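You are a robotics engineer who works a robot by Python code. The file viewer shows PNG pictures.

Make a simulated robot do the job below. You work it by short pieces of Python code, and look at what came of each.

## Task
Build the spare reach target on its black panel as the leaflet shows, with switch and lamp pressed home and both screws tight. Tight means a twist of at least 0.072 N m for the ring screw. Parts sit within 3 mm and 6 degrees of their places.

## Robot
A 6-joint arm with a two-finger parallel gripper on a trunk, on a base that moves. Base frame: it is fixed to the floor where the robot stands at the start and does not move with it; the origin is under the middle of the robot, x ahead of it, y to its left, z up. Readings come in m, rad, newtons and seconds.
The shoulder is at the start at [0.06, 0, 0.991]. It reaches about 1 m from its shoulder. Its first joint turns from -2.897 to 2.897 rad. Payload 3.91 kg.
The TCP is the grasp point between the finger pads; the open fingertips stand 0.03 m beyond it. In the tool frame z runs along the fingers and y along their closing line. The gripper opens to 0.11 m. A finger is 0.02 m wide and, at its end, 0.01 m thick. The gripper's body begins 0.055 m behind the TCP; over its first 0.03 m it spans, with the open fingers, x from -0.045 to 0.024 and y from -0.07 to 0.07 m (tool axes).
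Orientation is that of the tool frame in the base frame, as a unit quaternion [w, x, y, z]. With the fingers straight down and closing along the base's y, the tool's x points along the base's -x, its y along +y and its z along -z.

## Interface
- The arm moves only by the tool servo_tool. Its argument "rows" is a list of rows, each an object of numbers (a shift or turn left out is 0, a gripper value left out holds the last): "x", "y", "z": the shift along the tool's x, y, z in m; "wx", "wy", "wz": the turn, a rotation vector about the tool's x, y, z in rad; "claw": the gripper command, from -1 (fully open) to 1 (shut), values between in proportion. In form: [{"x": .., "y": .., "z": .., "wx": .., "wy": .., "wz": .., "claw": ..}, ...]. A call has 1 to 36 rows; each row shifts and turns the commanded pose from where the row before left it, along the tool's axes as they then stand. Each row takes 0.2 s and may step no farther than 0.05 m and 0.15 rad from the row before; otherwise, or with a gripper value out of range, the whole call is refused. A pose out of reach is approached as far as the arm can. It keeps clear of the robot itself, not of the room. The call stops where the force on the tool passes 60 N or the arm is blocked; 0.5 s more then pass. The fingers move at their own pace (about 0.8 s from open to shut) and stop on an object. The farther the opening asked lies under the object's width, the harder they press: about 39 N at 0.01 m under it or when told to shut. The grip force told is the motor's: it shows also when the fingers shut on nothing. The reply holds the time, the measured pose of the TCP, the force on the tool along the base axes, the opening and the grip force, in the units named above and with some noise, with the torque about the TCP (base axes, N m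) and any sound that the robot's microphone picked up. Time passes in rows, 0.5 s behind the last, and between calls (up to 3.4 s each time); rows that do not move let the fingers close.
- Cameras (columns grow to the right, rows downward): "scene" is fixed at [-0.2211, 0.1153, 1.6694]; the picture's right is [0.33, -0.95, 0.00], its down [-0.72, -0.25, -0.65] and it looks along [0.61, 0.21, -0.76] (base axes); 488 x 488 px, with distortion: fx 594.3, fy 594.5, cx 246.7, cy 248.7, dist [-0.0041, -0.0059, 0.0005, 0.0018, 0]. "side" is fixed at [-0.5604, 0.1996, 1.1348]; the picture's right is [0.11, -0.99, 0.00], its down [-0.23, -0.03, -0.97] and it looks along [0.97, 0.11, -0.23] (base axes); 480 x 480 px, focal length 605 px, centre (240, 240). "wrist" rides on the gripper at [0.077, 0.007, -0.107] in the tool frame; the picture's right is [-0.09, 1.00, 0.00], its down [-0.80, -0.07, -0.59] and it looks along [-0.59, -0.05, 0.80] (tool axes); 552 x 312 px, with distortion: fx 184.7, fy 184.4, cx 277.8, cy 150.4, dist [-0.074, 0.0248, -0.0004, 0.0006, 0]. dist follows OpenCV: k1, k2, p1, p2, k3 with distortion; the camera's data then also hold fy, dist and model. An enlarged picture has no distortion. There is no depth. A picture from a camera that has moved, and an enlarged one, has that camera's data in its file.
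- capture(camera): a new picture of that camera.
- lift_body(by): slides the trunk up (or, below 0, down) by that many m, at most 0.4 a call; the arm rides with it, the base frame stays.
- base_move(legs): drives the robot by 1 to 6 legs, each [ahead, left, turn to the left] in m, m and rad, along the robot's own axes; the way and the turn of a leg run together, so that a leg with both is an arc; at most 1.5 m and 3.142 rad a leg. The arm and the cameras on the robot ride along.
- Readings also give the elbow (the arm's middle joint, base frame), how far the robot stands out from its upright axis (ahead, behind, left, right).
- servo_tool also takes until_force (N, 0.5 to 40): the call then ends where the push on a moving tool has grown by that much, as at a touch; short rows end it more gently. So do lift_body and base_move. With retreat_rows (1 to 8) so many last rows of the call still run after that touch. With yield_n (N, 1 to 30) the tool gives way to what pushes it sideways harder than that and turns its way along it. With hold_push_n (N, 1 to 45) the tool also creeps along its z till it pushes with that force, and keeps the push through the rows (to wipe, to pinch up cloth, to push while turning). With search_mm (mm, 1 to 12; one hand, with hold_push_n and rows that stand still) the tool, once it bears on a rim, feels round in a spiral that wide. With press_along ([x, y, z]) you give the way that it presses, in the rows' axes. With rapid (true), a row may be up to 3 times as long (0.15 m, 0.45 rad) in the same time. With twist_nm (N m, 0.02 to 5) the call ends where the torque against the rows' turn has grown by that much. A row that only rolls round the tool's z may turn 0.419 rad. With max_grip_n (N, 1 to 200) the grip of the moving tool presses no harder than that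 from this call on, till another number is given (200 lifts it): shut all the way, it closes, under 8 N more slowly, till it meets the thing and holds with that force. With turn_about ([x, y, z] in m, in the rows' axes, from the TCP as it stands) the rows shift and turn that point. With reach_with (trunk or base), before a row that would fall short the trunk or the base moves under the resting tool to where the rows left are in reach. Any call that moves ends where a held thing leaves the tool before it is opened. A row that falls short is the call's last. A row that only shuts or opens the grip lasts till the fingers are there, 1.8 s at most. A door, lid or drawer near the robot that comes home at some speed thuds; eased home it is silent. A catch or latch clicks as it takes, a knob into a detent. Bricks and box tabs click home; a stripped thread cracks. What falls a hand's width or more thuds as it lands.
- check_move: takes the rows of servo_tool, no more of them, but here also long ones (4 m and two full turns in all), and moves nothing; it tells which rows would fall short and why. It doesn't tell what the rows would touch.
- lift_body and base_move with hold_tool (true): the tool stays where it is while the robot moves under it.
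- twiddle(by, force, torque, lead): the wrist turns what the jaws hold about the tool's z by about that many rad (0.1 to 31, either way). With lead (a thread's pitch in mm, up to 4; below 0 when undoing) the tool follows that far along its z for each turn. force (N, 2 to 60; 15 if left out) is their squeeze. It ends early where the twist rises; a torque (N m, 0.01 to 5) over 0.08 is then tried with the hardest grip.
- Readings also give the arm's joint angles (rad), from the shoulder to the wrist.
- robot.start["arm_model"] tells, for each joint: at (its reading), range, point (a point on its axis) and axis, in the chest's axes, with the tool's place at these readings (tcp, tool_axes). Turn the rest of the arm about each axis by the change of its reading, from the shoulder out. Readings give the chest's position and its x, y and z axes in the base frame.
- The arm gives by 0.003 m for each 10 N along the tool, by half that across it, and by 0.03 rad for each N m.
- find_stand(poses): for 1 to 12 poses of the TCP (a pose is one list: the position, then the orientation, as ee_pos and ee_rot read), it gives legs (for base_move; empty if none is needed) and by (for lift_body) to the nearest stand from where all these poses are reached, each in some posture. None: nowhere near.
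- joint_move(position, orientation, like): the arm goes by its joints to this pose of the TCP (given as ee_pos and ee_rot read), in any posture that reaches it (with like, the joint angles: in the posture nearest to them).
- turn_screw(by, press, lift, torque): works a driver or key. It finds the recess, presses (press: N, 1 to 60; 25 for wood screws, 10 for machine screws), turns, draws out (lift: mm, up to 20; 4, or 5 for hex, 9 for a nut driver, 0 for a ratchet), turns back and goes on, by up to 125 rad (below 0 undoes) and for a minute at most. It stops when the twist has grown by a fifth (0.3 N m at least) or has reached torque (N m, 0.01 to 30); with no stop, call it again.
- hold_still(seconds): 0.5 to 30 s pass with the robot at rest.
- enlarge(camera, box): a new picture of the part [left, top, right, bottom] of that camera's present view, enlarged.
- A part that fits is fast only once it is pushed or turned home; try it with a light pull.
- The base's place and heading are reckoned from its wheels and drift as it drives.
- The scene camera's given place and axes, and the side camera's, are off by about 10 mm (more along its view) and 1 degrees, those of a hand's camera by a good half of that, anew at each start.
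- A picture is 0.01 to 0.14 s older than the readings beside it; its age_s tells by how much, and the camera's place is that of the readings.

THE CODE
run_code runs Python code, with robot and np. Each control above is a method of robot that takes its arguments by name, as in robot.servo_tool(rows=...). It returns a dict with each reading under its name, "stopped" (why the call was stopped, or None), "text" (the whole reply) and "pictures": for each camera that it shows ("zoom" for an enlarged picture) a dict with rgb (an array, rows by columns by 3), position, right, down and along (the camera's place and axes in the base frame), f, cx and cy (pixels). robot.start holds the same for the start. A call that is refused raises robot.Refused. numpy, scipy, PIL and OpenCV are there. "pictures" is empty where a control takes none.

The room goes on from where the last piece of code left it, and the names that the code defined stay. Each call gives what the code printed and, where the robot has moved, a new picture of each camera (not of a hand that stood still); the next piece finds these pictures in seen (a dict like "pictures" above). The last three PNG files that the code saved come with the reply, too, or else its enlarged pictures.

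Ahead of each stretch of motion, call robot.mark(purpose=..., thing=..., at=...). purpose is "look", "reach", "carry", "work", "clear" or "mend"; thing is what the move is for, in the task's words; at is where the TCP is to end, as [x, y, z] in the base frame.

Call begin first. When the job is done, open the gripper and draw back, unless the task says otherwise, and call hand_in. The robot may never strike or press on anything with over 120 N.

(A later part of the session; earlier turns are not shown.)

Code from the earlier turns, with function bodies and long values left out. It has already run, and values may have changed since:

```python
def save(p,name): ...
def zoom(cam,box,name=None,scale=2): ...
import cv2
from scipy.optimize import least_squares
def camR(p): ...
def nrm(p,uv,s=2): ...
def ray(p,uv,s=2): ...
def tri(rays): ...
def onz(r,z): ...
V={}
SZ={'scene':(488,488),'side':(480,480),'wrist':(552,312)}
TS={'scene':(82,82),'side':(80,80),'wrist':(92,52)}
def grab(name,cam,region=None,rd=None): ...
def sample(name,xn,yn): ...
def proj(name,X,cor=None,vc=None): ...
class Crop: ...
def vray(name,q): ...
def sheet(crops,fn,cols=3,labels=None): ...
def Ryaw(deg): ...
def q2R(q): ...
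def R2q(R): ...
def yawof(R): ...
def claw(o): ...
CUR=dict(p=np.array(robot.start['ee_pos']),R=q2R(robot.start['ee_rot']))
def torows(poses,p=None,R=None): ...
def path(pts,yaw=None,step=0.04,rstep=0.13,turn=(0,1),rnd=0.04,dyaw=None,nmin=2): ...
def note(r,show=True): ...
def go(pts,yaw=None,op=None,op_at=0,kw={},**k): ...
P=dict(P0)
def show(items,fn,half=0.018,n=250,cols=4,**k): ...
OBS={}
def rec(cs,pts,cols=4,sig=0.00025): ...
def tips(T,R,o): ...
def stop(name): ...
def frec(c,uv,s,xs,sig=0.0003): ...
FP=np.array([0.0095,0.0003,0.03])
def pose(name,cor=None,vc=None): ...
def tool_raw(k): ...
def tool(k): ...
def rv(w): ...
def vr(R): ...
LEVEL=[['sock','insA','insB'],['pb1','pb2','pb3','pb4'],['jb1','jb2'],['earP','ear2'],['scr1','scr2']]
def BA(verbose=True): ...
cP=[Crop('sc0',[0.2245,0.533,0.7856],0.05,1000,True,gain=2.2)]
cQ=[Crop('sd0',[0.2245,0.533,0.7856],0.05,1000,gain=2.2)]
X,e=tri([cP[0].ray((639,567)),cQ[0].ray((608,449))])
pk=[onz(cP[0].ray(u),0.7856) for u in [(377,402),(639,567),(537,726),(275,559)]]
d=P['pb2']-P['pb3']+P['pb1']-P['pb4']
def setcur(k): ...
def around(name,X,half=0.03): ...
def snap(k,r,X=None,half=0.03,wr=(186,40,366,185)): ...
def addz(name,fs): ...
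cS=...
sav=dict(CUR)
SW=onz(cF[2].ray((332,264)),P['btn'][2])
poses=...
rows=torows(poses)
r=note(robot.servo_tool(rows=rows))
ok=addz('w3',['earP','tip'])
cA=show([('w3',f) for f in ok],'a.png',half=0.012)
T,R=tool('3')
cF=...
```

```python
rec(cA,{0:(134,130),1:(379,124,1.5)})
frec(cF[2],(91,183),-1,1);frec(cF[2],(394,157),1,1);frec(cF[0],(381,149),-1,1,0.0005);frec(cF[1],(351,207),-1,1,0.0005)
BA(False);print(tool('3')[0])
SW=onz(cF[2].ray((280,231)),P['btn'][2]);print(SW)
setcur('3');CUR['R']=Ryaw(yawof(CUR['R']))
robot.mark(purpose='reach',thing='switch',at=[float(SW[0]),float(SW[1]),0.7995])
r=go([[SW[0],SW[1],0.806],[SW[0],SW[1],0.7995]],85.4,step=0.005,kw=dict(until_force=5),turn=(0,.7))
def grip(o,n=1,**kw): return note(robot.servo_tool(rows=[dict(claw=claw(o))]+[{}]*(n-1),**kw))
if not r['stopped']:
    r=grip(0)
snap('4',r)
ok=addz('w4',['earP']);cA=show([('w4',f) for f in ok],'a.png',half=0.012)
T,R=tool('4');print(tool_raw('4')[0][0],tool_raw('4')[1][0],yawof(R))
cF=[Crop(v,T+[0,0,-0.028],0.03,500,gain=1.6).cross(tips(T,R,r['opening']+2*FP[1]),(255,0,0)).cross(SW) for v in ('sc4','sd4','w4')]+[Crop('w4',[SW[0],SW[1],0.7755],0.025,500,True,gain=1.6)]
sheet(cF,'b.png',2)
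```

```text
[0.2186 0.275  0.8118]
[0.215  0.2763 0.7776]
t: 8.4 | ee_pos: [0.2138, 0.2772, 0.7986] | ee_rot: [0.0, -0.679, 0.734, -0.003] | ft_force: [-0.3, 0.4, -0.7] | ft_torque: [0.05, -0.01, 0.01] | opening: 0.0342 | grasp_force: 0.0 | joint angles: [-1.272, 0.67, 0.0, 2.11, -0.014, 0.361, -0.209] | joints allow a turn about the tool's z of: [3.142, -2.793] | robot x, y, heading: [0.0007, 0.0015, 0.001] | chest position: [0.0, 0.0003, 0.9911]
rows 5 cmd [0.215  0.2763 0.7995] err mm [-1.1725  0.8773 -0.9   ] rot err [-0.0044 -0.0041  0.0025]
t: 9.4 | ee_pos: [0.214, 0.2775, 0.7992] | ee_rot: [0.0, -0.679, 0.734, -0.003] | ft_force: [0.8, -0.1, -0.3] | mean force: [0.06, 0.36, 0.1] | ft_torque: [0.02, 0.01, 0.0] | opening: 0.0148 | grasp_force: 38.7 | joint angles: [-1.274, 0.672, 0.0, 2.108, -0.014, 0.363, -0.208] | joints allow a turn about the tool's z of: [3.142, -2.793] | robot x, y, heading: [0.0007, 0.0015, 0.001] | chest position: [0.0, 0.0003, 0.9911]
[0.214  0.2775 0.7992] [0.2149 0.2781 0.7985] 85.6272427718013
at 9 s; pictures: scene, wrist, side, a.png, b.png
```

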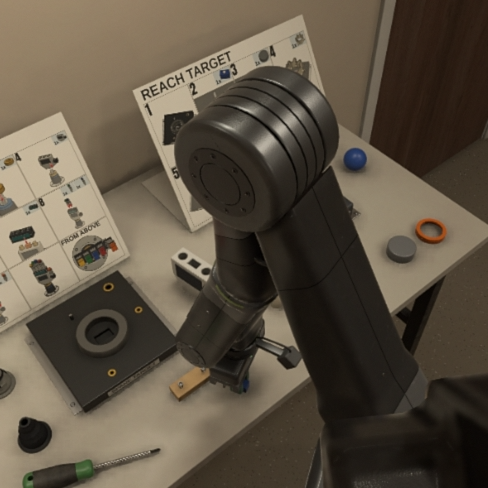

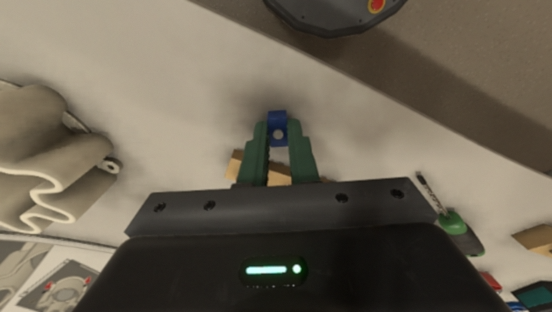

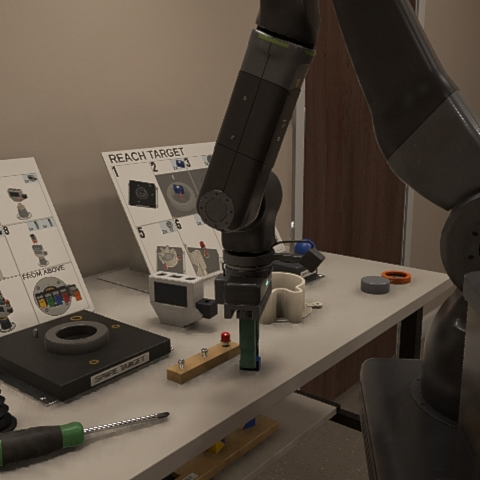

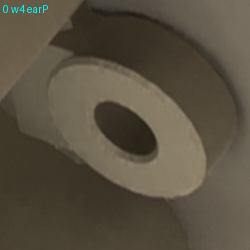

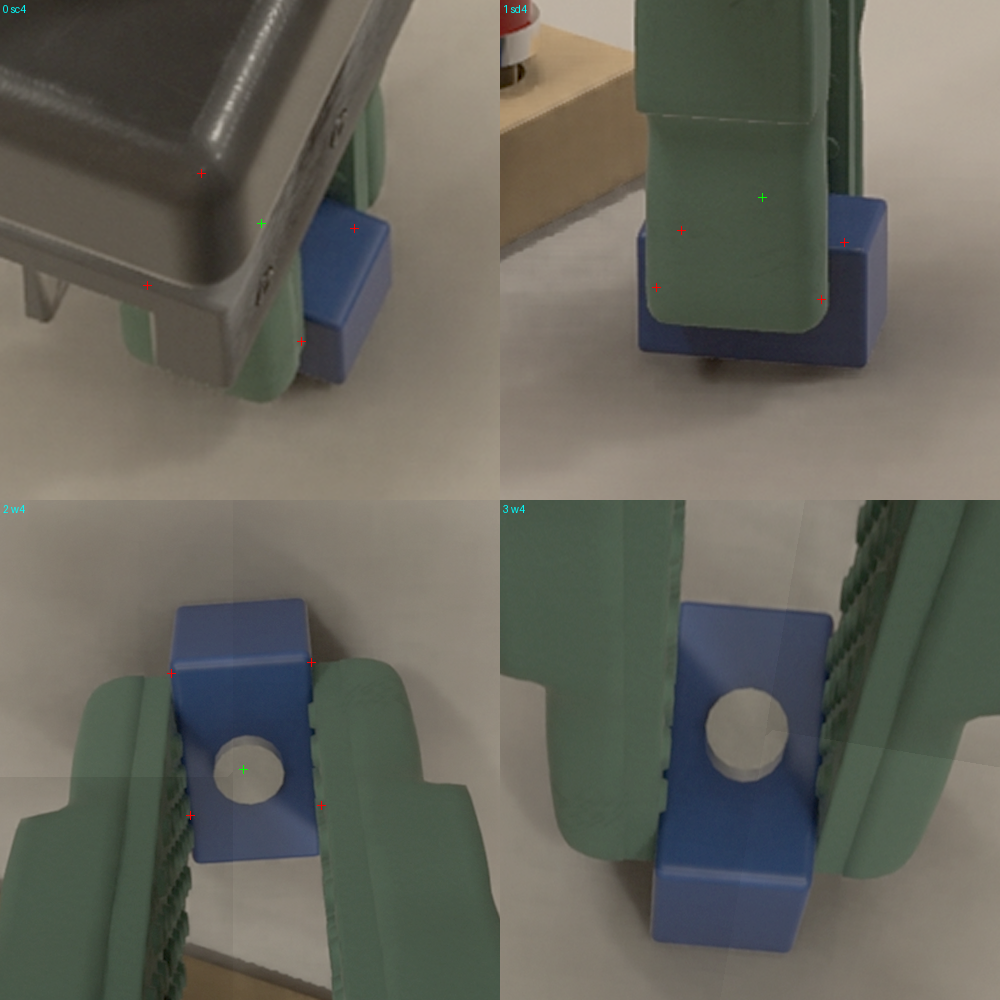

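```python
rec(cA,{0:(126,131)});BA(False)
T,R=tool('4');SW=onz(cF[2].ray((249,273)),P['btn'][2]);HB=R.T@(SW-T);print(T,SW,'button in tool',HB)
def pocket(): return np.mean([onz(cP[0].ray(u),P['insA'][2]) for u in [(377,402),(639,567),(537,726),(275,559)]],0)
PK=pocket();print(PK)
YP=147.45
tgt=PK-Ryaw(YP)@HB;tgt[2]=0.85
setcur('4')
robot.mark(purpose='carry',thing='switch',at=[float(tgt[0]),float(tgt[1]),0.818])
pts=[[T[0],T[1],0.885],[tgt[0],tgt[1],0.885],tgt]
print(robot.check_move(rows=path(pts,YP,turn=(.1,.9))[0])['text'])
r=go(pts,YP,turn=(.1,.9),rnd=0.05)
snap('5',r,X=tgt+[0,0,-0.04],wr=(186,20,366,185))
ok=addz('w5',['sock','insA','insB','pin','pb1','pb2','pb3','pb4','scr1','scr2']);print(ok);cA=show([('w5',f) for f in ok],'a.png',half=0.012,gain=1.4)
T,R=tool('5');print(tool_raw('5')[0][0],tool_raw('5')[1][0],yawof(R))
cF=[Crop(v,T+[0,0,-0.035],0.035,500,gain=1.6).cross(T+R@HB) for v in ('sc5','sd5','w5')]+[Crop('w5',PK,0.035,500,True,gain=2.2,yaw=np.radians(YP-90)).cross(PK)]
sheet(cF,'b.png',2)
```

```text
[0.2144 0.2775 0.7988] [0.2143 0.2765 0.7777] button in tool [0.0009 0.     0.0211]
[0.2198 0.527  0.7859]
every row is in reach
t: 12.4 | ee_pos: [0.2197, 0.5287, 0.8493] | ee_rot: [0.001, 0.96, -0.28, 0.0] | ft_force: [0.1, 0.6, 0.3] | ft_torque: [-0.01, -0.04, -0.01] | opening: 0.0148 | grasp_force: 39.0 | joint angles: [-1.396, 0.846, 0.0, 1.37, -0.002, 0.925, -1.178] | joints allow a turn about the tool's z of: [4.189, -1.745] | robot x, y, heading: [0.0007, 0.0015, 0.001] | chest position: [-0.0, 0.003, 0.9896]
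rows 13 cmd [0.219  0.5276 0.85  ] err mm [ 0.6828  1.1274 -0.7   ] rot err [-0.0019  0.0006  0.0005]
['sock', 'insA', 'insB', 'pin', 'pb3', 'pb4', 'scr1']
[0.2197 0.5287 0.8493] [0.2196 0.5278 0.8507] 147.47436459418486
at 12 s; pictures: scene, wrist, side, a.png, b.png
```

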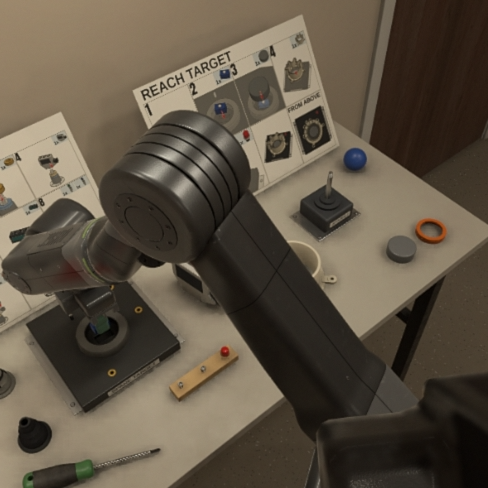

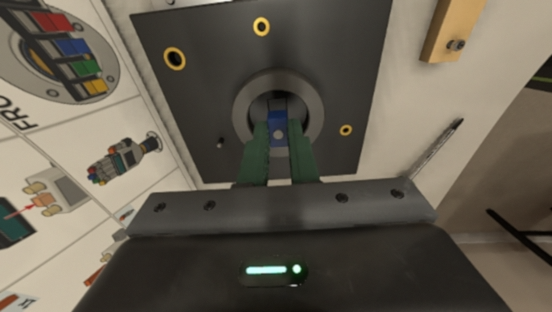

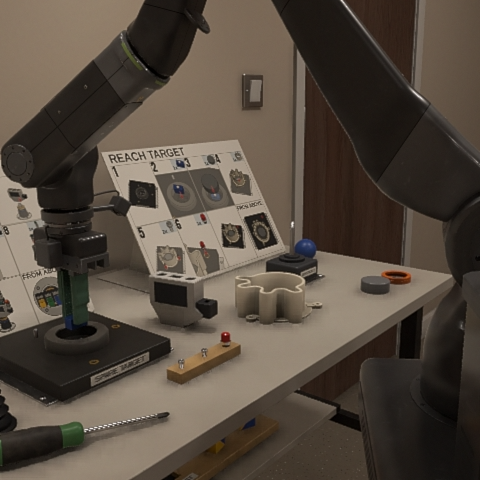

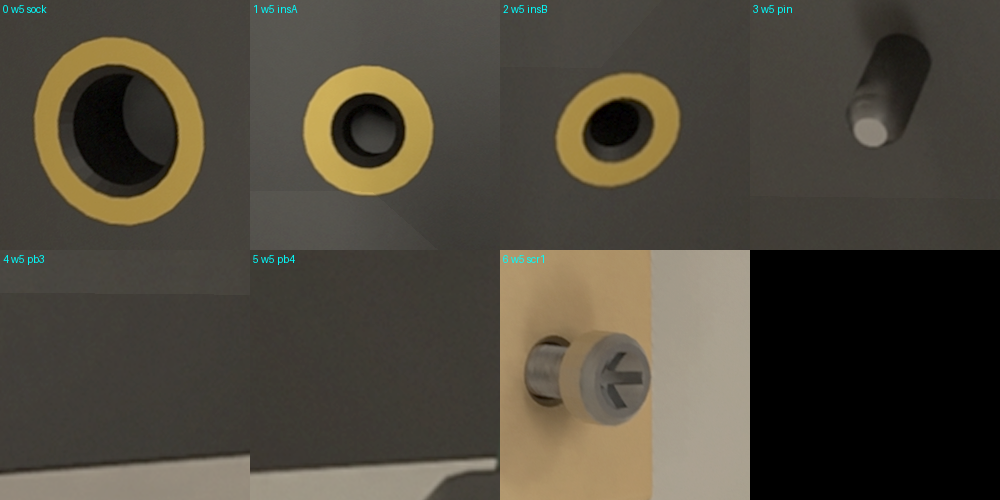

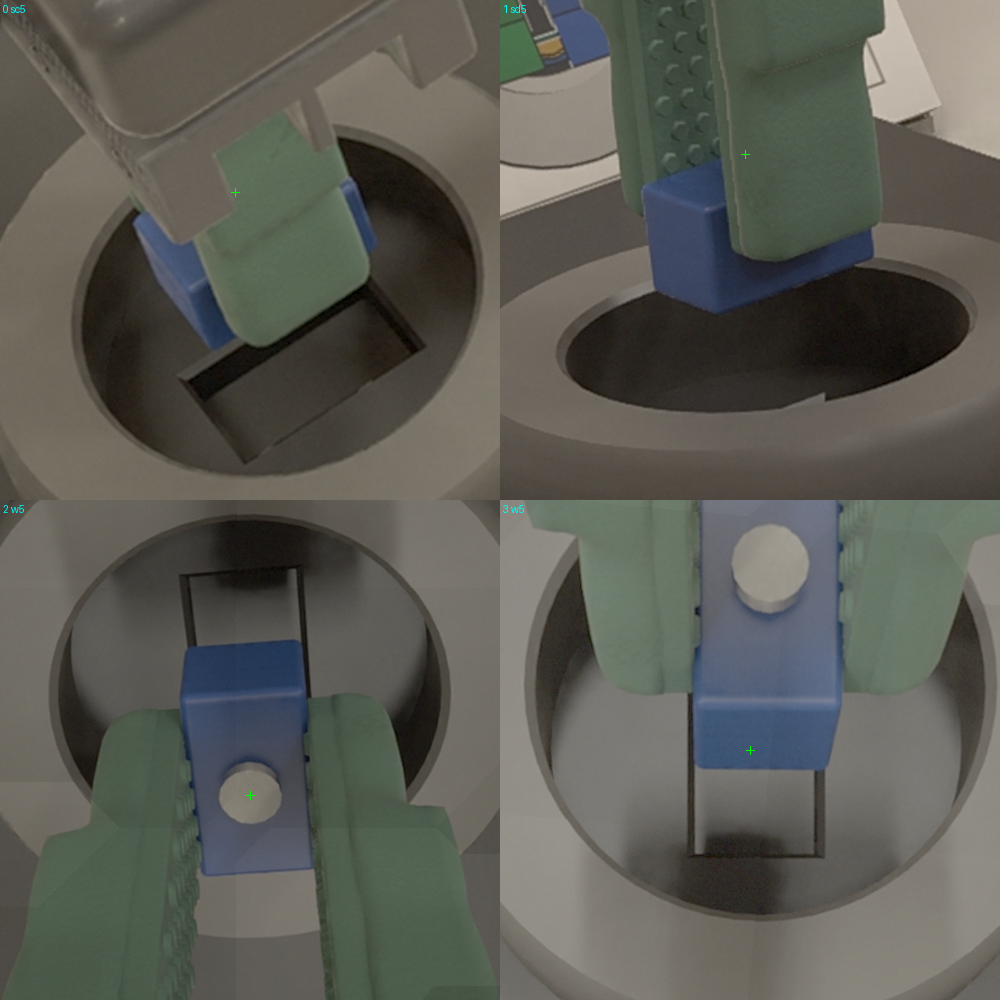

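```python
def gold(v,f,add=True):
    c=Crop(v,P[f],0.013,260,True);im=c.raw.astype(float)
    s=(im[...,0]-im[...,2]);m=(s>0.5*np.percentile(s,92)).astype('uint8')
    cs,_=cv2.findContours(m,cv2.RETR_EXTERNAL,cv2.CHAIN_APPROX_NONE)
    if not cs: return None
    k=max(cs,key=cv2.contourArea)[:,0,:]+.5
    rad={'sock':90,'insA':62.5,'insB':62.5}[f]
    sol=least_squares(lambda x:np.linalg.norm(k-x[:2],axis=1)-x[2],[130,130,rad],loss='cauchy',f_scale=1)
    e=np.abs(sol.fun);good=(e<2).mean()
    if good>0.85 and abs(sol.x[2]-rad)<4 and add: OBS[(v,f)]=(c.nr(sol.x[:2]),0.0001)
    print(v,f,np.round(sol.x-[130,130,0],1),round(good,2),(v,f) in OBS)
rec(cA,{3:(871,132),6:(622,379)})
for v in('sc0','sd0','w5'):
    for f in('sock','insA','insB'): gold(v,f)
# pocket corners as features
for n,u in zip(['pk1','pk2','pk3','pk4'],[(377,402),(639,567),(537,726),(275,559)]):
    OBS[('sc0',n)]=(cP[0].nr(u),0.0003);P[n]=onz(cP[0].ray(u),0.7856)
OBS[('sd0','pk2')]=(cQ[0].nr((608,449)),0.0003)
OBS[('w5','pk3')]=(cF[3].nr((187,357)),0.0002);OBS[('w5','pk2')]=(cF[3].nr((325,358)),0.0002)
BA()
T,R=tool('5');PK=np.mean([P['pk%d'%i] for i in(1,2,3,4)],0);print('pocket',PK,'switch',T+R@HB)
box=np.array([[x,y,z] for x in(-.0138,.0138) for y in(-.0078,.0078) for z in(.0021,.0176)])
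cF=[Crop(v,T+[0,0,-0.035],0.03,500,gain=1.6).cross(T+(HB+box)@R.T) for v in ('sc5','sd5','w5')]
def circ(C,r,n=200): a=np.linspace(0,2*np.pi,n);return np.array(C)+r*np.c_[np.cos(a),np.sin(a),0*a]
cF.append(Crop('w5',[PK[0],PK[1],0.8025],0.05,500,True,gain=1.8).dots(circ([PK[0],PK[1],0.8025],.0302)).dots(circ([PK[0],PK[1],0.8025],.0428)))
sheet(cF,'b.png',2)
```

```text
sc0 sock [-0.1 -0.1 91.2] 1.0 True
sc0 insA [-0.1 -0.6 62.8] 1.0 True
sc0 insB [-0.   0.1 62.6] 1.0 True
sd0 sock [-0.5 -0.5 93.3] 0.88 True
sd0 insA [-1.  -0.2 65.1] 0.81 True
sd0 insB [-0.8 -0.2 63.6] 1.0 True
w5 sock [  0.2 -10.8  90.9] 1.0 True
w5 insA [-0.2 -8.6 62. ] 1.0 True
w5 insB [-1.4 -8.2 62.1] 1.0 True
stop 0 [ 0.5093 -0.0124  1.0158] 0.02 [-0.1 -0.5 -0.3] [0.1 0.1 0.4] [0.  0.5 0.5] [ 0.1  0.2 -0.2]
stop 1 [0.2322 0.2718 0.8905] 89.75 [-0.6 -0.2  0.2] [0.5 0.  1.4] [0.1 1.2 0.4] [ 0.2 -0.4  0.9]
stop 2 [0.2275 0.2719 0.8059] 89.21 [-0.8  0.1 -0.5] [ 0.2 -0.  -2.4] [0.7 0.1 0. ] [-0.1  0.2  0.4]
stop 3 [0.2185 0.2751 0.8118] 89.18 [ 0.3 -0.1  0.4] [ 0.3 -1.  -0.1] [ 0.2 -0.2 -0.2] [-0.1  0.2 -0.4]
stop 4 [0.2143 0.2776 0.7986] 85.59 [ 0.3  0.1 -0.6] [1.5 0.6 0.9] [-0.5 -0.4  0.2] [-0.4  0.1 -0.4]
stop 5 [0.2197 0.5281 0.8498] 147.47 [-0.  -0.6  0.5] [-1.2 -1.3 -0.2] [ 0.1  0.2 -0.7] [ 0.2  0.3 -0.1]
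cost 21.84975920675238 scene [ 0.0048  0.0023  0.0024 -0.006  -0.0004  0.0172] side [ 0.0014  0.0033 -0.0027 -0.0022 -0.0058  0.0066] 
mount [ 0.0026 -0.0009 -0.0012  0.0035  0.0032  0.0013] [0.0004 0.0003 0.0008 0.002  0.0015 0.0012] nom [ 0.0006  0.0003  0.0003  0.0001 -0.0003  0.0004] FP [0.0097 0.0008 0.03  ]
btn [0.2277 0.2732 0.7775] [0.34 0.31 0.84]
ear2 [0.4761 0.1809 0.7663] [0.5  0.4  0.84]
earP [0.3982 0.2937 0.7663] [0.48 0.38 0.84]
insA [0.2872 0.4928 0.7857] [0.35 0.42 0.85]
insB [0.1594 0.4815 0.7857] [0.36 0.38 0.84]
jb1 [0.5722 0.2293 0.7663] [0.67 0.53 0.94]
jb2 [0.612  0.2917 0.7662] [0.75 0.61 0.95]
orange [0.655  0.0193 0.7718] [1.2  0.66 1.21]
pb1 [0.3511 0.542  0.7648] [0.58 0.62 0.96]
pb2 [0.2706 0.4156 0.7648] [0.38 0.45 0.95]
pb3 [0.0968 0.5264 0.7648] [0.53 0.53 0.93]
pb4 [0.1775 0.653  0.7648] [0.6  0.75 0.96]
pin [0.2331 0.5967 0.7986] [0.46 0.56 0.91]
pk1 [0.2116 0.5439 0.7857] [40.24 40.43 82.14]
pk2 [0.2381 0.5276 0.7855] [0.4  0.46 0.89]
pk3 [0.2277 0.5114 0.7858] [0.4  0.45 0.96]
pk4 [0.2014 0.5282 0.7857] [39.67 39.34 82.94]
scr1 [0.176  0.3659 0.7858] [0.36 0.34 0.83]
scr2 [0.2147 0.3411 0.7858] [0.33 0.33 0.83]
sock [0.3161 0.5674 0.7857] [0.42 0.53 0.89]
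tip [0.0722 0.3583 0.7649] [0.38 0.42 0.89]
pocket [0.2197 0.5278 0.7857] switch [0.2205 0.5275 0.8287]
at 12 s; pictures: b.png
```

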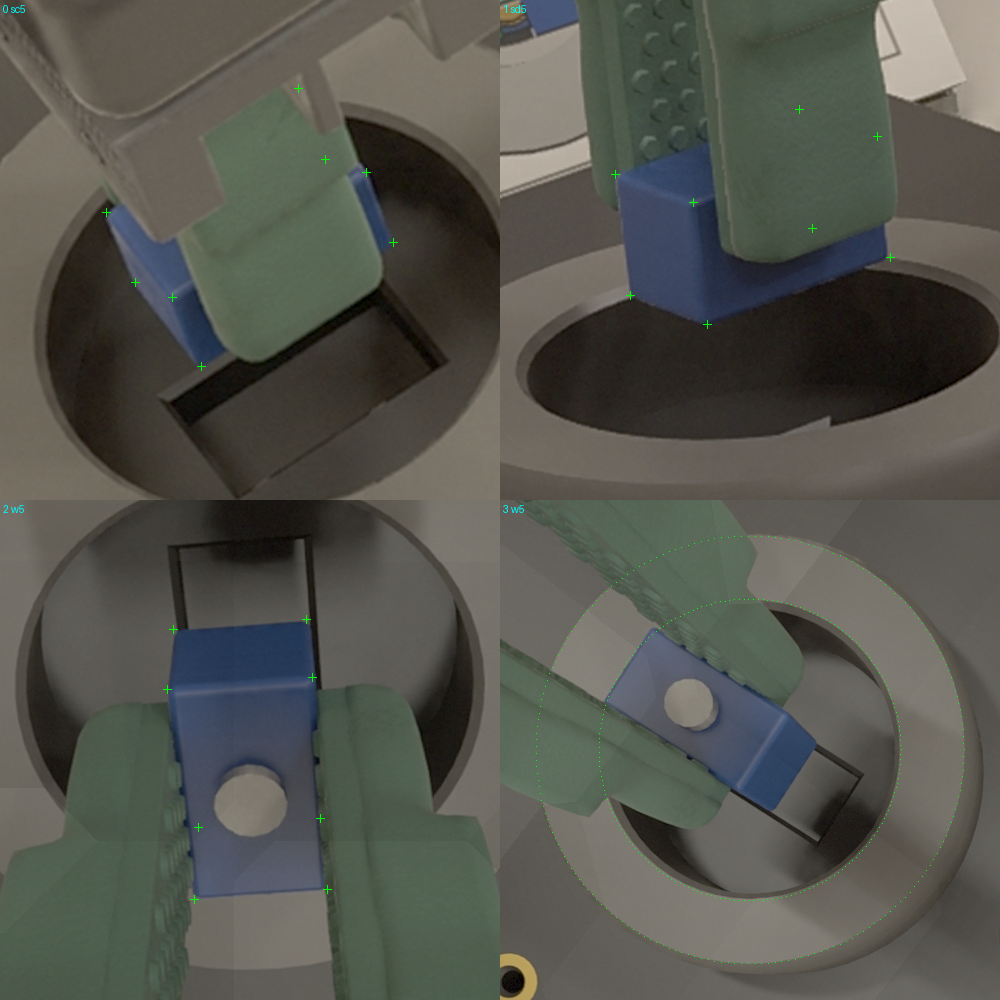

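```python
LEVEL[0]+=['pk1','pk2','pk3','pk4']
tgt=PK-Ryaw(YP)@HB;tgt[2]=0.827
setcur('5')
r=go([tgt],YP,step=0.01)
def locate(k,r,feats=('sock','insA','insB'),fixed=True,X=None):
    if fixed: snap(k,r,X=np.array(r['ee_pos'])+[0,0,-0.035] if X is None else X,wr=(232,85,324,185))
    else: grab('w'+k,'wrist',(232,85,324,185),r)
    for f in addz('w'+k,feats): gold('w'+k,f)
    BA(False);T,R=tool(k);print('stop',k,T,'yaw',round(yawof(R),2),'tilt',R[:2,2]);return T,R
T,R=locate('6',r)
PK=np.mean([P['pk%d'%i] for i in(1,2,3,4)],0);print('pocket',PK,'switch bottom',T+R@(HB+[0,0,.0176]))
cF=[Crop(v,T+[0,0,-0.035],0.03,500,gain=1.8).cross(T+(HB+box)@R.T) for v in ('sc6','w6')];sheet(cF,'b.png',2)
```

```text
t: 13.7 | ee_pos: [0.2182, 0.5278, 0.8259] | ee_rot: [-0.002, 0.96, -0.28, -0.001] | ft_force: [0.0, -0.4, 0.1] | ft_torque: [-0.01, 0.01, -0.03] | opening: 0.0148 | grasp_force: 39.0 | joint angles: [-1.396, 0.883, 0.0, 1.382, 0.003, 0.869, -1.18] | joints allow a turn about the tool's z of: [4.189, -1.745] | robot x, y, heading: [0.0007, 0.0015, 0.001] | chest position: [-0.0001, 0.003, 0.9896]
rows 4 cmd [0.2189 0.5283 0.827 ] err mm [-0.7158 -0.5242 -1.1   ] rot err [0.0044 0.0008 0.0005]
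w6 sock [ 0.2  2.3 90.8] 1.0 True
w6 insA [ 0.2  1.8 61.8] 1.0 True
w6 insB [-0.8  0.5 62.1] 1.0 True
stop 6 [0.2187 0.5283 0.8267] yaw 147.43 tilt [-0.001   0.0044]
pocket [0.2196 0.5277 0.7856] switch bottom [0.2195 0.5279 0.788 ]
at 14 s; pictures: scene, wrist, side, b.png
```

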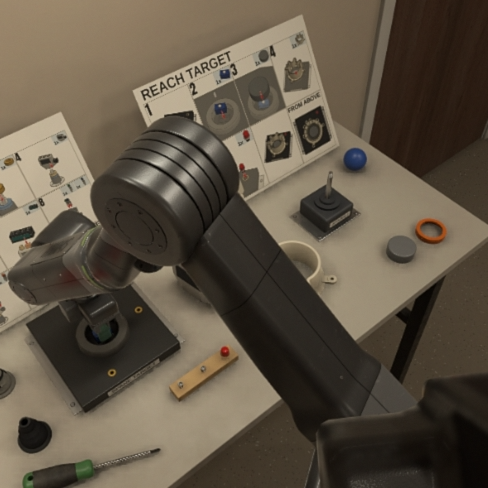

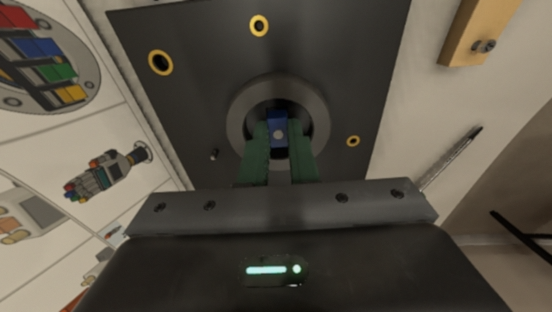

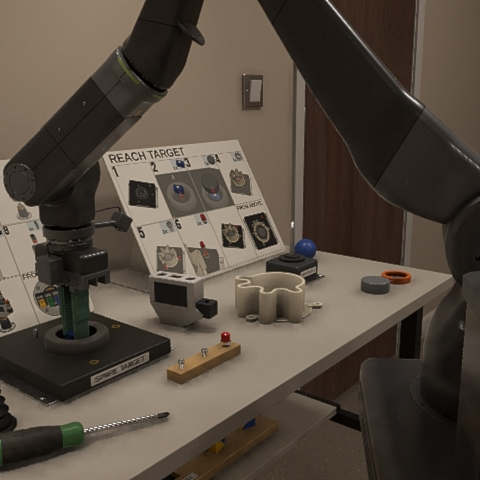

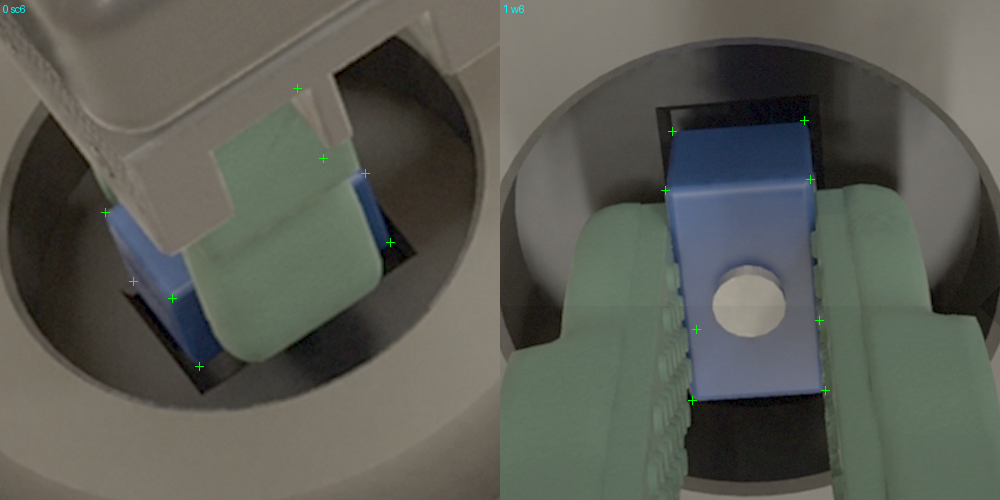

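```python
robot.mark(purpose='work',thing='switch',at=[float(T[0]),float(T[1]),0.817])
def down(d,F,st=0.002,**kw):
    n=int(np.ceil(abs(d)/st));return note(robot.servo_tool(rows=[dict(z=d/n)]*n,until_force=F,**kw))
r=down(0.019,25)
T,R=locate('7',r)
print('switch bottom',T+R@(HB+[0,0,.0176]))
cF=[Crop(v,T+[0,0,-0.033],0.025,500,gain=1.8).cross(T+(HB+box)@R.T).cross(T+R@HB) for v in ('sc7','w7')];sheet(cF,'b.png',2)
```

```text
t: 16.0 | ee_pos: [0.218, 0.5274, 0.8162] | ee_rot: [-0.002, 0.96, -0.28, 0.0] | ft_force: [2.3, -3.1, 22.0] | ft_torque: [-0.13, -0.03, 0.0] | opening: 0.0148 | grasp_force: 39.0 | joint angles: [-1.396, 0.904, 0.0, 1.382, -0.002, 0.848, -1.176] | joints allow a turn about the tool's z of: [4.189, -1.745] | robot x, y, heading: [0.0007, 0.0015, 0.001] | chest position: [-0.0001, 0.0003, 0.9915] | heard: snap
w7 sock [-14.4   3.9  90.3] 1.0 True
w7 insA [-12.5   0.3  61.5] 1.0 True
w7 insB [-9.5 -0.2 61.9] 1.0 True
stop 7 [0.2186 0.528  0.8164] yaw 147.46 tilt [0.0014 0.0048]
switch bottom [0.2195 0.5277 0.7777]
at 16 s; pictures: scene, wrist, side, b.png
```

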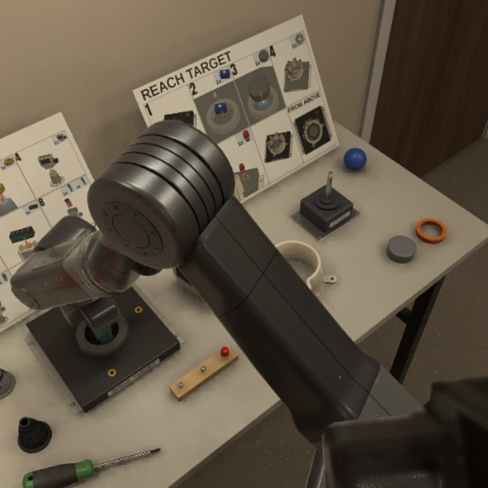

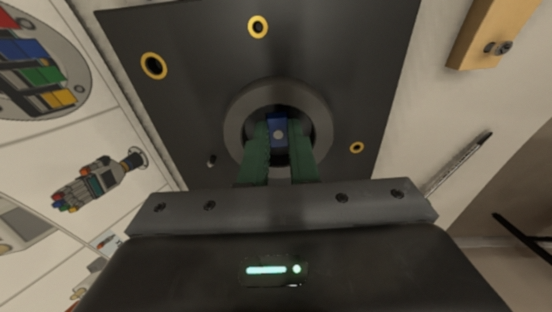

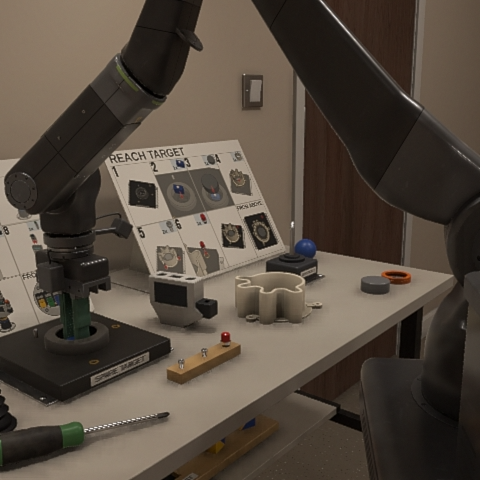

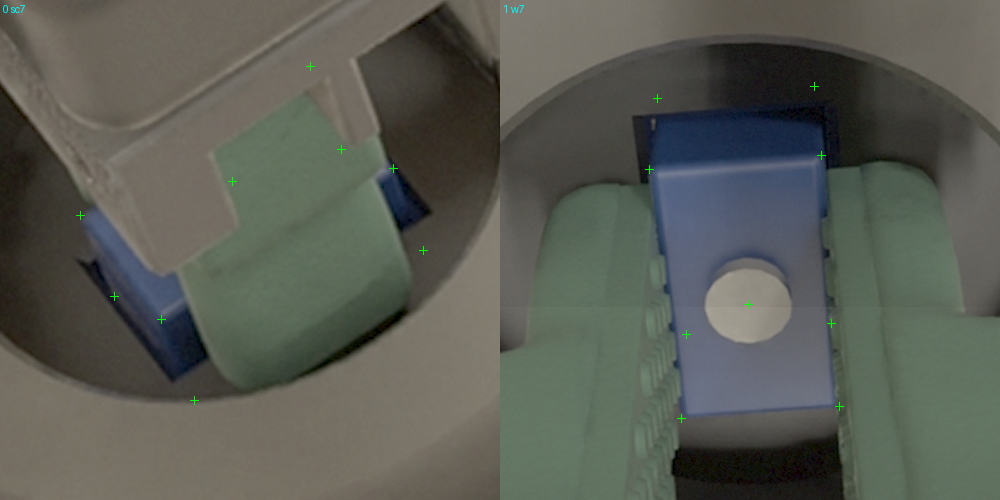

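```python
r=note(robot.servo_tool(rows=[dict(z=-0.004),dict(z=-0.004),dict(z=-0.002),{},{}]))
```

```text
t: 17.1 | ee_pos: [0.218, 0.5274, 0.8162] | ee_rot: [-0.002, 0.96, -0.281, 0.0] | ft_force: [1.8, 0.8, -3.5] | mean force: [1.9, 1.64, -3.86] | ft_torque: [0.01, -0.11, -0.05] | opening: 0.0148 | grasp_force: 39.2 | joint angles: [-1.396, 0.899, 0.0, 1.389, 0.0, 0.845, -1.178] | joints allow a turn about the tool's z of: [4.189, -1.745] | robot x, y, heading: [0.0007, 0.0016, 0.001] | chest position: [0.0007, 0.0027, 0.9911]
at 17 s; pictures: scene, wrist, side
```

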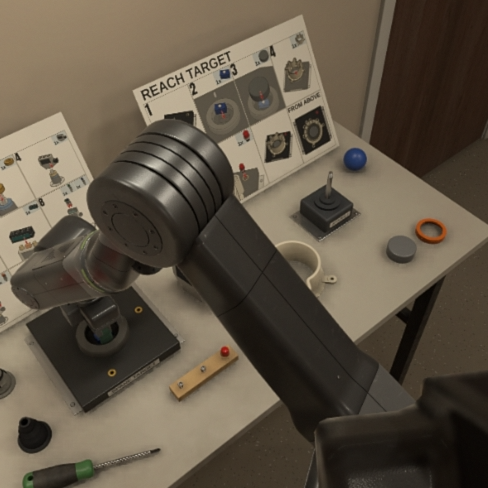

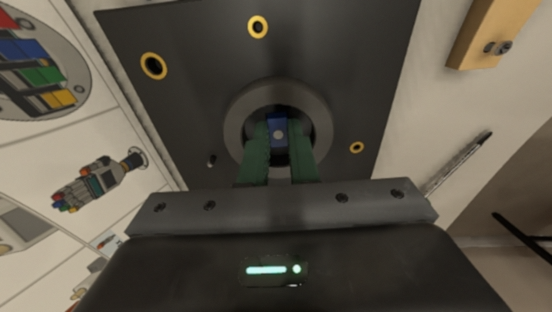

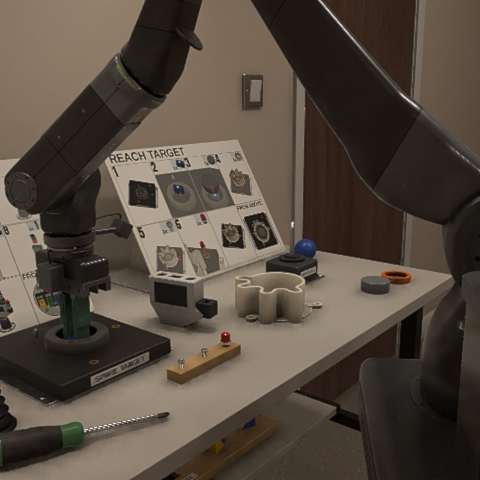

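```python
cC=[Crop(v,[0.5856,0.0684,0.780],0.04,500,True) for v in ('sc0','w0')]+[Crop(v,[0.38,0.42,0.81],0.08,500) for v in ('sc0','sd0')];sheet(cC,'a.png',2)
cR=[Crop(v,[0.461,0.256,0.812],0.09,500,True) for v in ('sc0','sd0','w0','w1')];sheet(cR,'b.png',2)
```

```text
at 17 s; pictures: a.png, b.png
```

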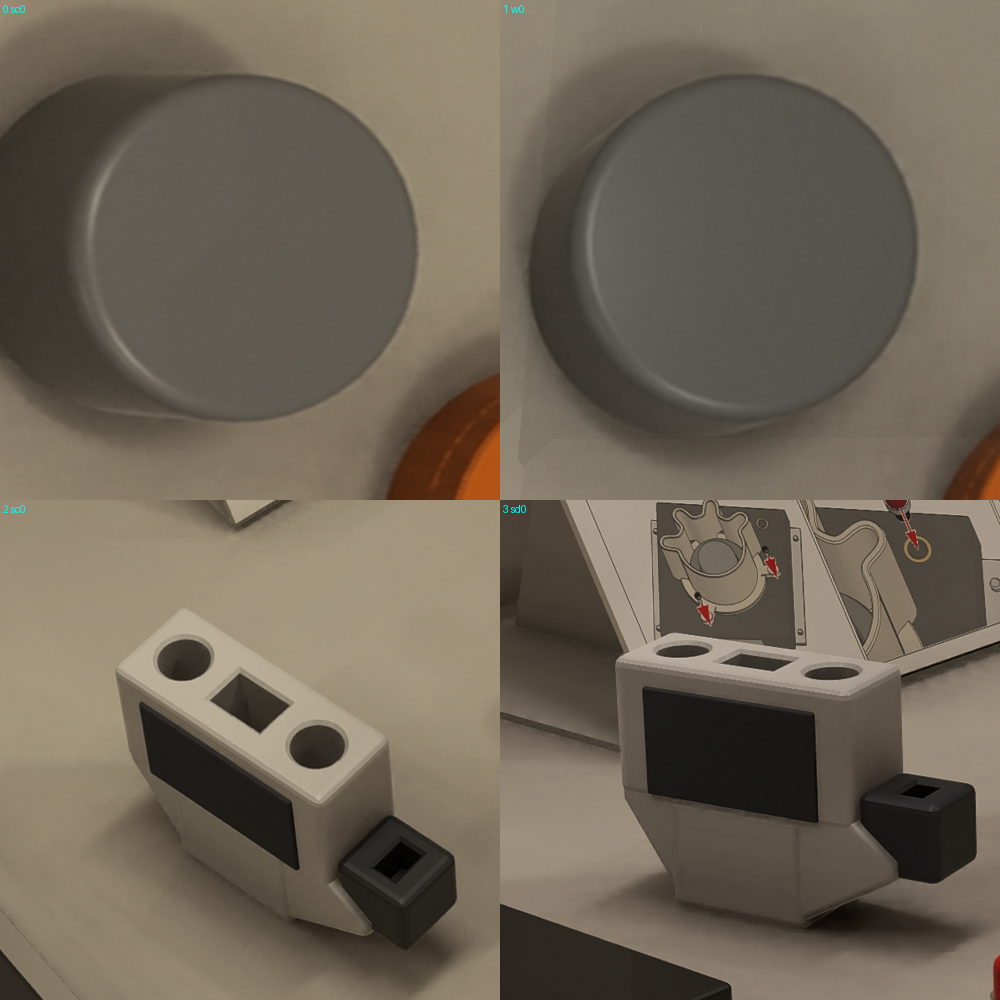

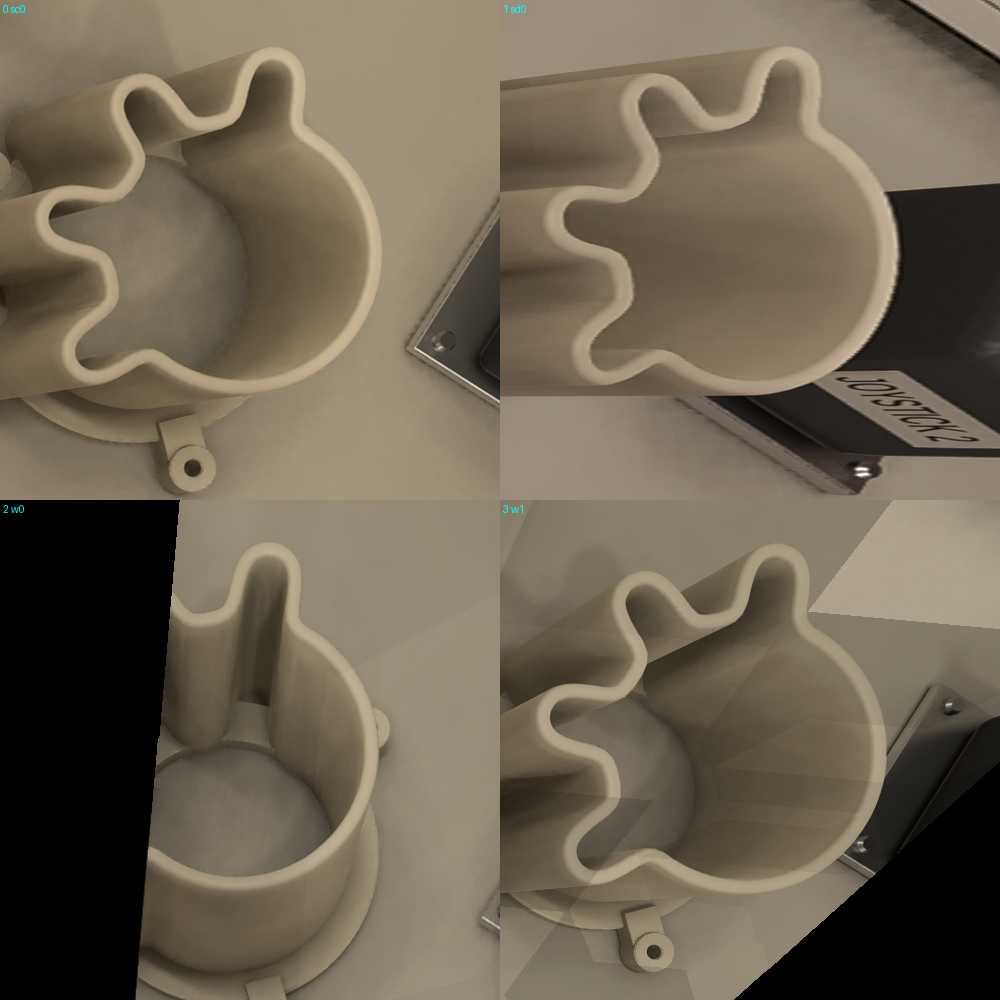

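```python
print(tri([cC[2].ray((184,157)),cC[3].ray((184,151))]),tri([cC[2].ray((318,245)),cC[3].ray((333,172))]))
CAP=np.array([0.5852,0.0689,0.780])
CUR.update(p=np.array([0.2186,0.528,0.8177]),R=Ryaw(YP))
robot.mark(purpose='clear',thing='switch',at=[0.2186,0.528,0.87])
r=grip(0.023)
robot.mark(purpose='reach',thing='grey button cap',at=[float(CAP[0]),float(CAP[1]),0.802])
r=go([[0.2186,0.528,0.925],[CAP[0],CAP[1],0.905],[CAP[0],CAP[1],0.825]],100,op=0.08,op_at=6,turn=(.12,.85),rnd=0.06,step=0.045)
snap('8',r,wr=(186,50,366,185))
ok=addz('w8',['ear2','jb1','jb2','orange']);print(ok);cA=show([('w8',f) for f in ok],'a.png',half=0.012,gain=1.4)
T,R=tool('8')
cF=[Crop(v,CAP,0.04,500,True,gain=1.3).dots(circ(CAP-[0,0,.001],.0277)) for v in ('sc8','w8')];sheet(cF,'b.png',2)
```

```text
(array([0.3869, 0.4422, 0.8405]), [np.float64(0.00030669989622675103), np.float64(0.00030669989622670365)]) (array([0.3665, 0.3893, 0.8411]), [np.float64(0.0001011242926977116), np.float64(0.00010112429269772976)])
t: 18.3 | ee_pos: [0.2189, 0.527, 0.8171] | ee_rot: [-0.002, 0.96, -0.281, 0.0] | ft_force: [-0.3, -0.1, -0.3] | mean force: [0.06, 0.58, -0.55] | ft_torque: [-0.01, 0.01, 0.03] | opening: 0.023 | grasp_force: 0.1 | joint angles: [-1.396, 0.899, 0.0, 1.388, 0.002, 0.848, -1.176] | joints allow a turn about the tool's z of: [4.189, -1.745] | robot x, y, heading: [0.0007, 0.0015, 0.001] | chest position: [0.0004, 0.0022, 0.9912]
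t: 23.1 | ee_pos: [0.5846, 0.0696, 0.823] | ee_rot: [-0.002, 0.767, -0.642, -0.001] | ft_force: [0.1, -0.1, -0.4] | ft_torque: [-0.01, 0.01, 0.0] | opening: 0.08 | grasp_force: 0.1 | joint angles: [-0.251, 0.859, 0.0, 1.454, 0.005, 0.826, -1.499] | joints allow a turn about the tool's z of: [4.363, -1.396] | robot x, y, heading: [0.0007, 0.0015, 0.001] | chest position: [0.0009, -0.0003, 0.9903]
rows 19 cmd [0.5852 0.0689 0.825 ] err mm [-0.6  0.7 -2. ] rot err [ 0.0043 -0.001   0.0024]
['orange']
at 23 s; pictures: scene, wrist, side, a.png, b.png
```

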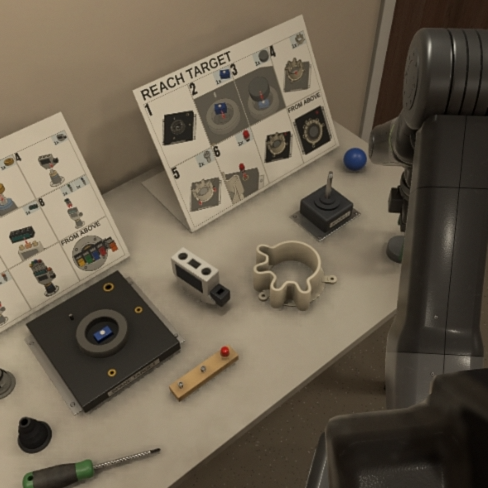

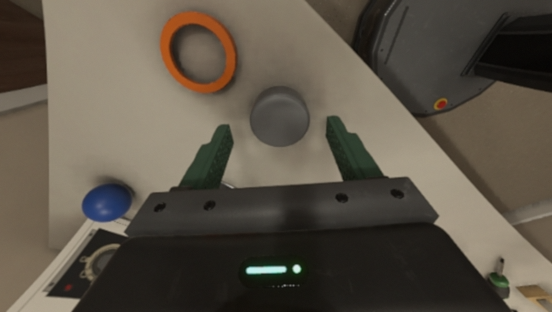

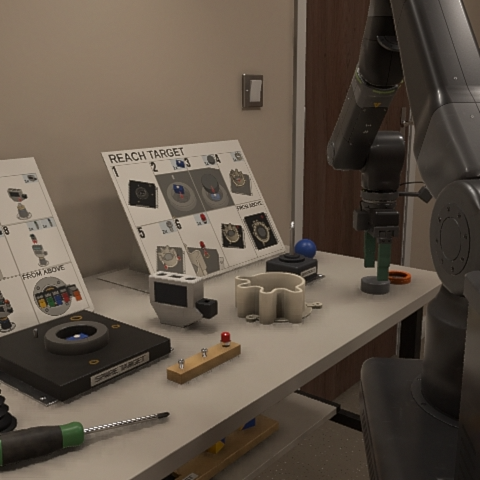

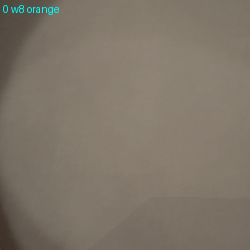

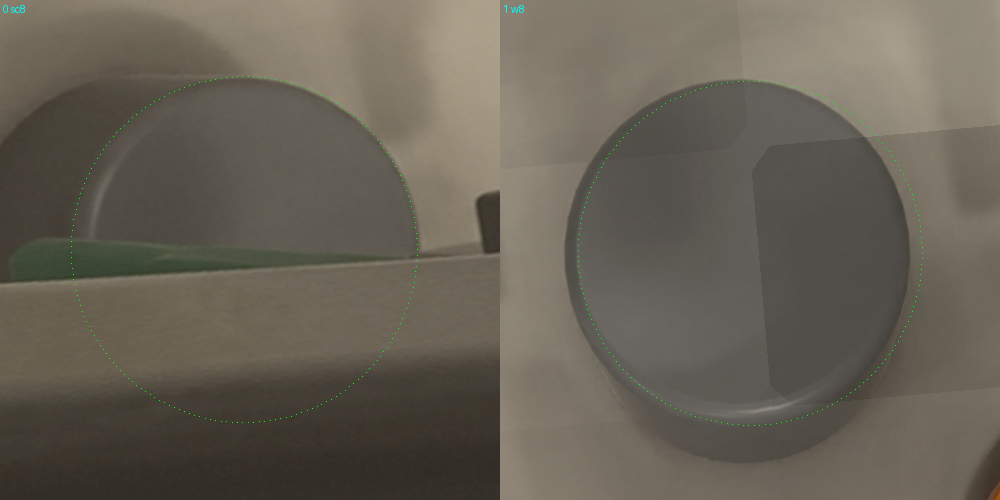

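```python
CAP=np.array([0.5832,0.0691,0.780])
setcur('8');CUR['R']=Ryaw(100)
r=go([[CAP[0],CAP[1],0.801]],100,step=0.008,kw=dict(until_force=5))
if not r['stopped']: r=grip(0,max_grip_n=20)
grab('w9','wrist',(232,75,324,175),r)
T,R=tool('9');print(T)
cF=[Crop('w9',CAP,0.04,800,True,gain=1.3).dots(circ(CAP-[0,0,.001],.0277))];sheet(cF,'b.png',2)
```

```text
t: 24.6 | ee_pos: [0.5838, 0.0688, 0.801] | ee_rot: [-0.002, 0.767, -0.642, -0.001] | ft_force: [-0.1, 0.3, 0.3] | ft_torque: [-0.02, 0.01, -0.02] | opening: 0.08 | grasp_force: 0.0 | joint angles: [-0.251, 0.895, 0.0, 1.466, 0.005, 0.777, -1.499] | joints allow a turn about the tool's z of: [4.363, -1.396] | robot x, y, heading: [0.0007, 0.0015, 0.001] | chest position: [0.001, -0.0004, 0.9903]
rows 5 cmd [0.5832 0.0691 0.801 ] err mm [ 0.6 -0.3  0. ] rot err [ 0.0043 -0.001   0.0024]
t: 26.4 | ee_pos: [0.5835, 0.0691, 0.8015] | ee_rot: [-0.003, 0.767, -0.642, 0.0] | ft_force: [-0.2, -0.6, 1.2] | mean force: [0.08, -0.08, 0.2] | ft_torque: [-0.04, 0.04, -0.03] | opening: 0.053 | grasp_force: 18.5 | joint angles: [-0.253, 0.895, 0.0, 1.468, 0.003, 0.773, -1.497] | joints allow a turn about the tool's z of: [4.363, -1.396] | robot x, y, heading: [0.0007, 0.0015, 0.001] | chest position: [0.0008, -0.0004, 0.9903]
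[0.5829 0.0688 0.8007]
at 26 s; pictures: scene, wrist, side, b.png
```

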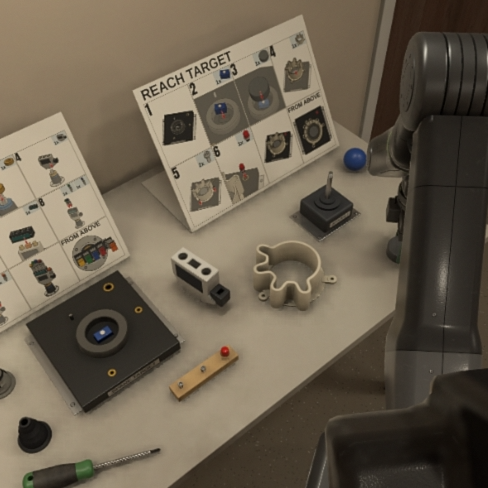

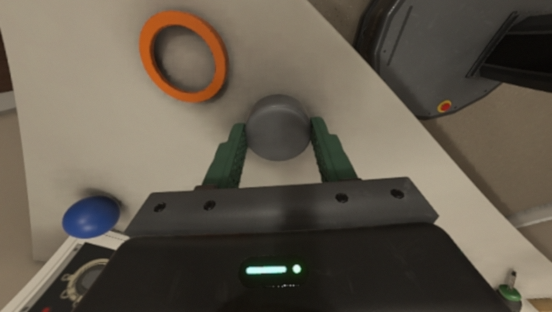

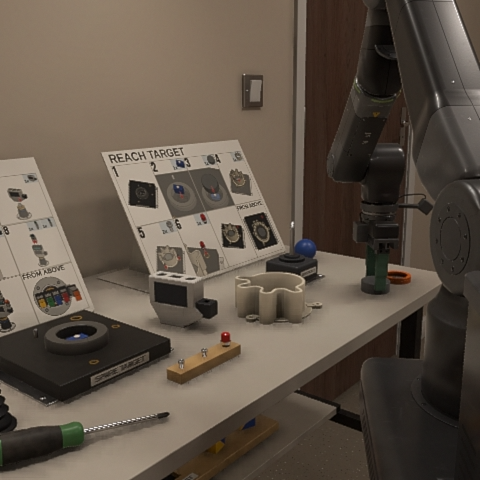

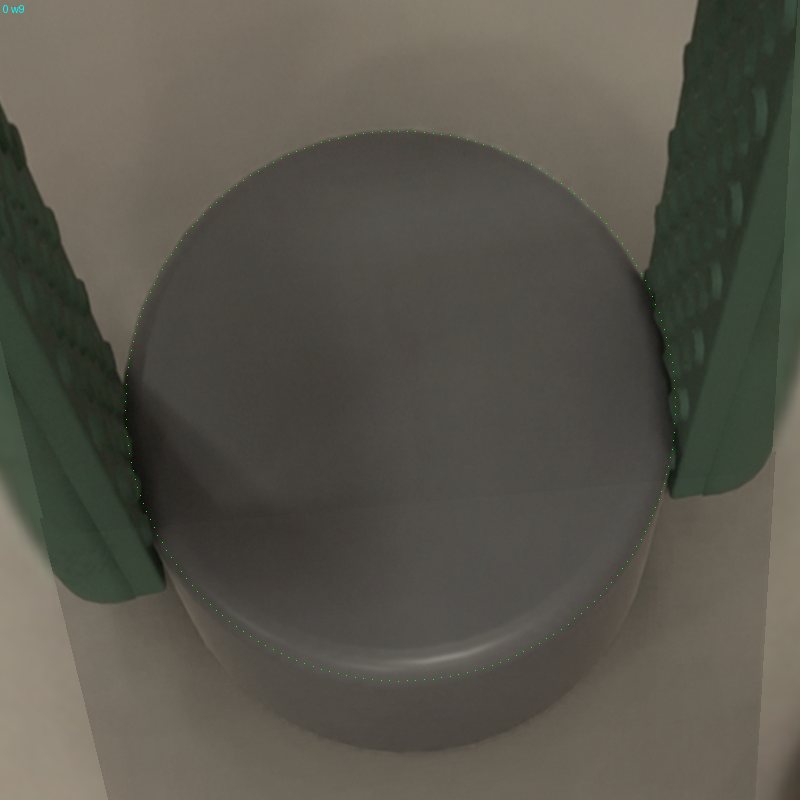

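```python
HC=R.T@(CAP-T);print(HC)
PK=np.mean([P['pk%d'%i] for i in(1,2,3,4)],0)
tgt=PK-Ryaw(100)@HC;tgt[2]=0.849
setcur('9');CUR['R']=Ryaw(100)
robot.mark(purpose='carry',thing='grey button cap',at=[float(tgt[0]),float(tgt[1]),0.836])
r=go([[T[0],T[1],0.905],[tgt[0],tgt[1],0.925],tgt],100,rnd=0.06,step=0.045)
T,R=locate('10',r);grab('w10','wrist',(215,60,345,170))
PK=np.mean([P['pk%d'%i] for i in(1,2,3,4)],0);C=T+R@HC;print(PK,C)
cF=[Crop(v,C-[0,0,.012],0.045,500,gain=1.6).dots(circ(C-[0,0,.001],.0275)).dots(circ(C-[0,0,.02],.0275)).dots(circ([PK[0],PK[1],0.8025],.0302),(255,0,0)) for v in ('sc10','sd10','w10')];sheet(cF,'b.png',2)
```

```text
[-0.0002 -0.0003  0.0207]
t: 31.1 | ee_pos: [0.2178, 0.5266, 0.8521] | ee_rot: [-0.003, 0.767, -0.642, 0.0] | ft_force: [-0.5, 0.1, -0.8] | ft_torque: [0.01, 0.0, 0.01] | opening: 0.053 | grasp_force: 18.7 | joint angles: [-1.4, 0.838, 0.0, 1.381, -0.003, 0.916, -0.346] | joints allow a turn about the tool's z of: [3.316, -2.618] | robot x, y, heading: [0.0007, 0.0015, 0.001] | chest position: [-0.0, 0.0018, 0.992]
rows 19 cmd [0.2191 0.5273 0.849 ] err mm [-1.2938 -0.7405  3.1   ] rot err [ 0.0046 -0.0039  0.0024]
w10 sock [ 0.2 -4.6 91.2] 1.0 True
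w10 insA [-0.7 -2.7 62. ] 1.0 True
w10 insB [-2.7 -2.8 62.1] 1.0 True
stop 10 [0.2176 0.527  0.8522] yaw 100.15 tilt [0.0033 0.0044]
[0.2194 0.5277 0.7856] [0.2179 0.5273 0.8314]
at 31 s; pictures: scene, wrist, side, b.png
```

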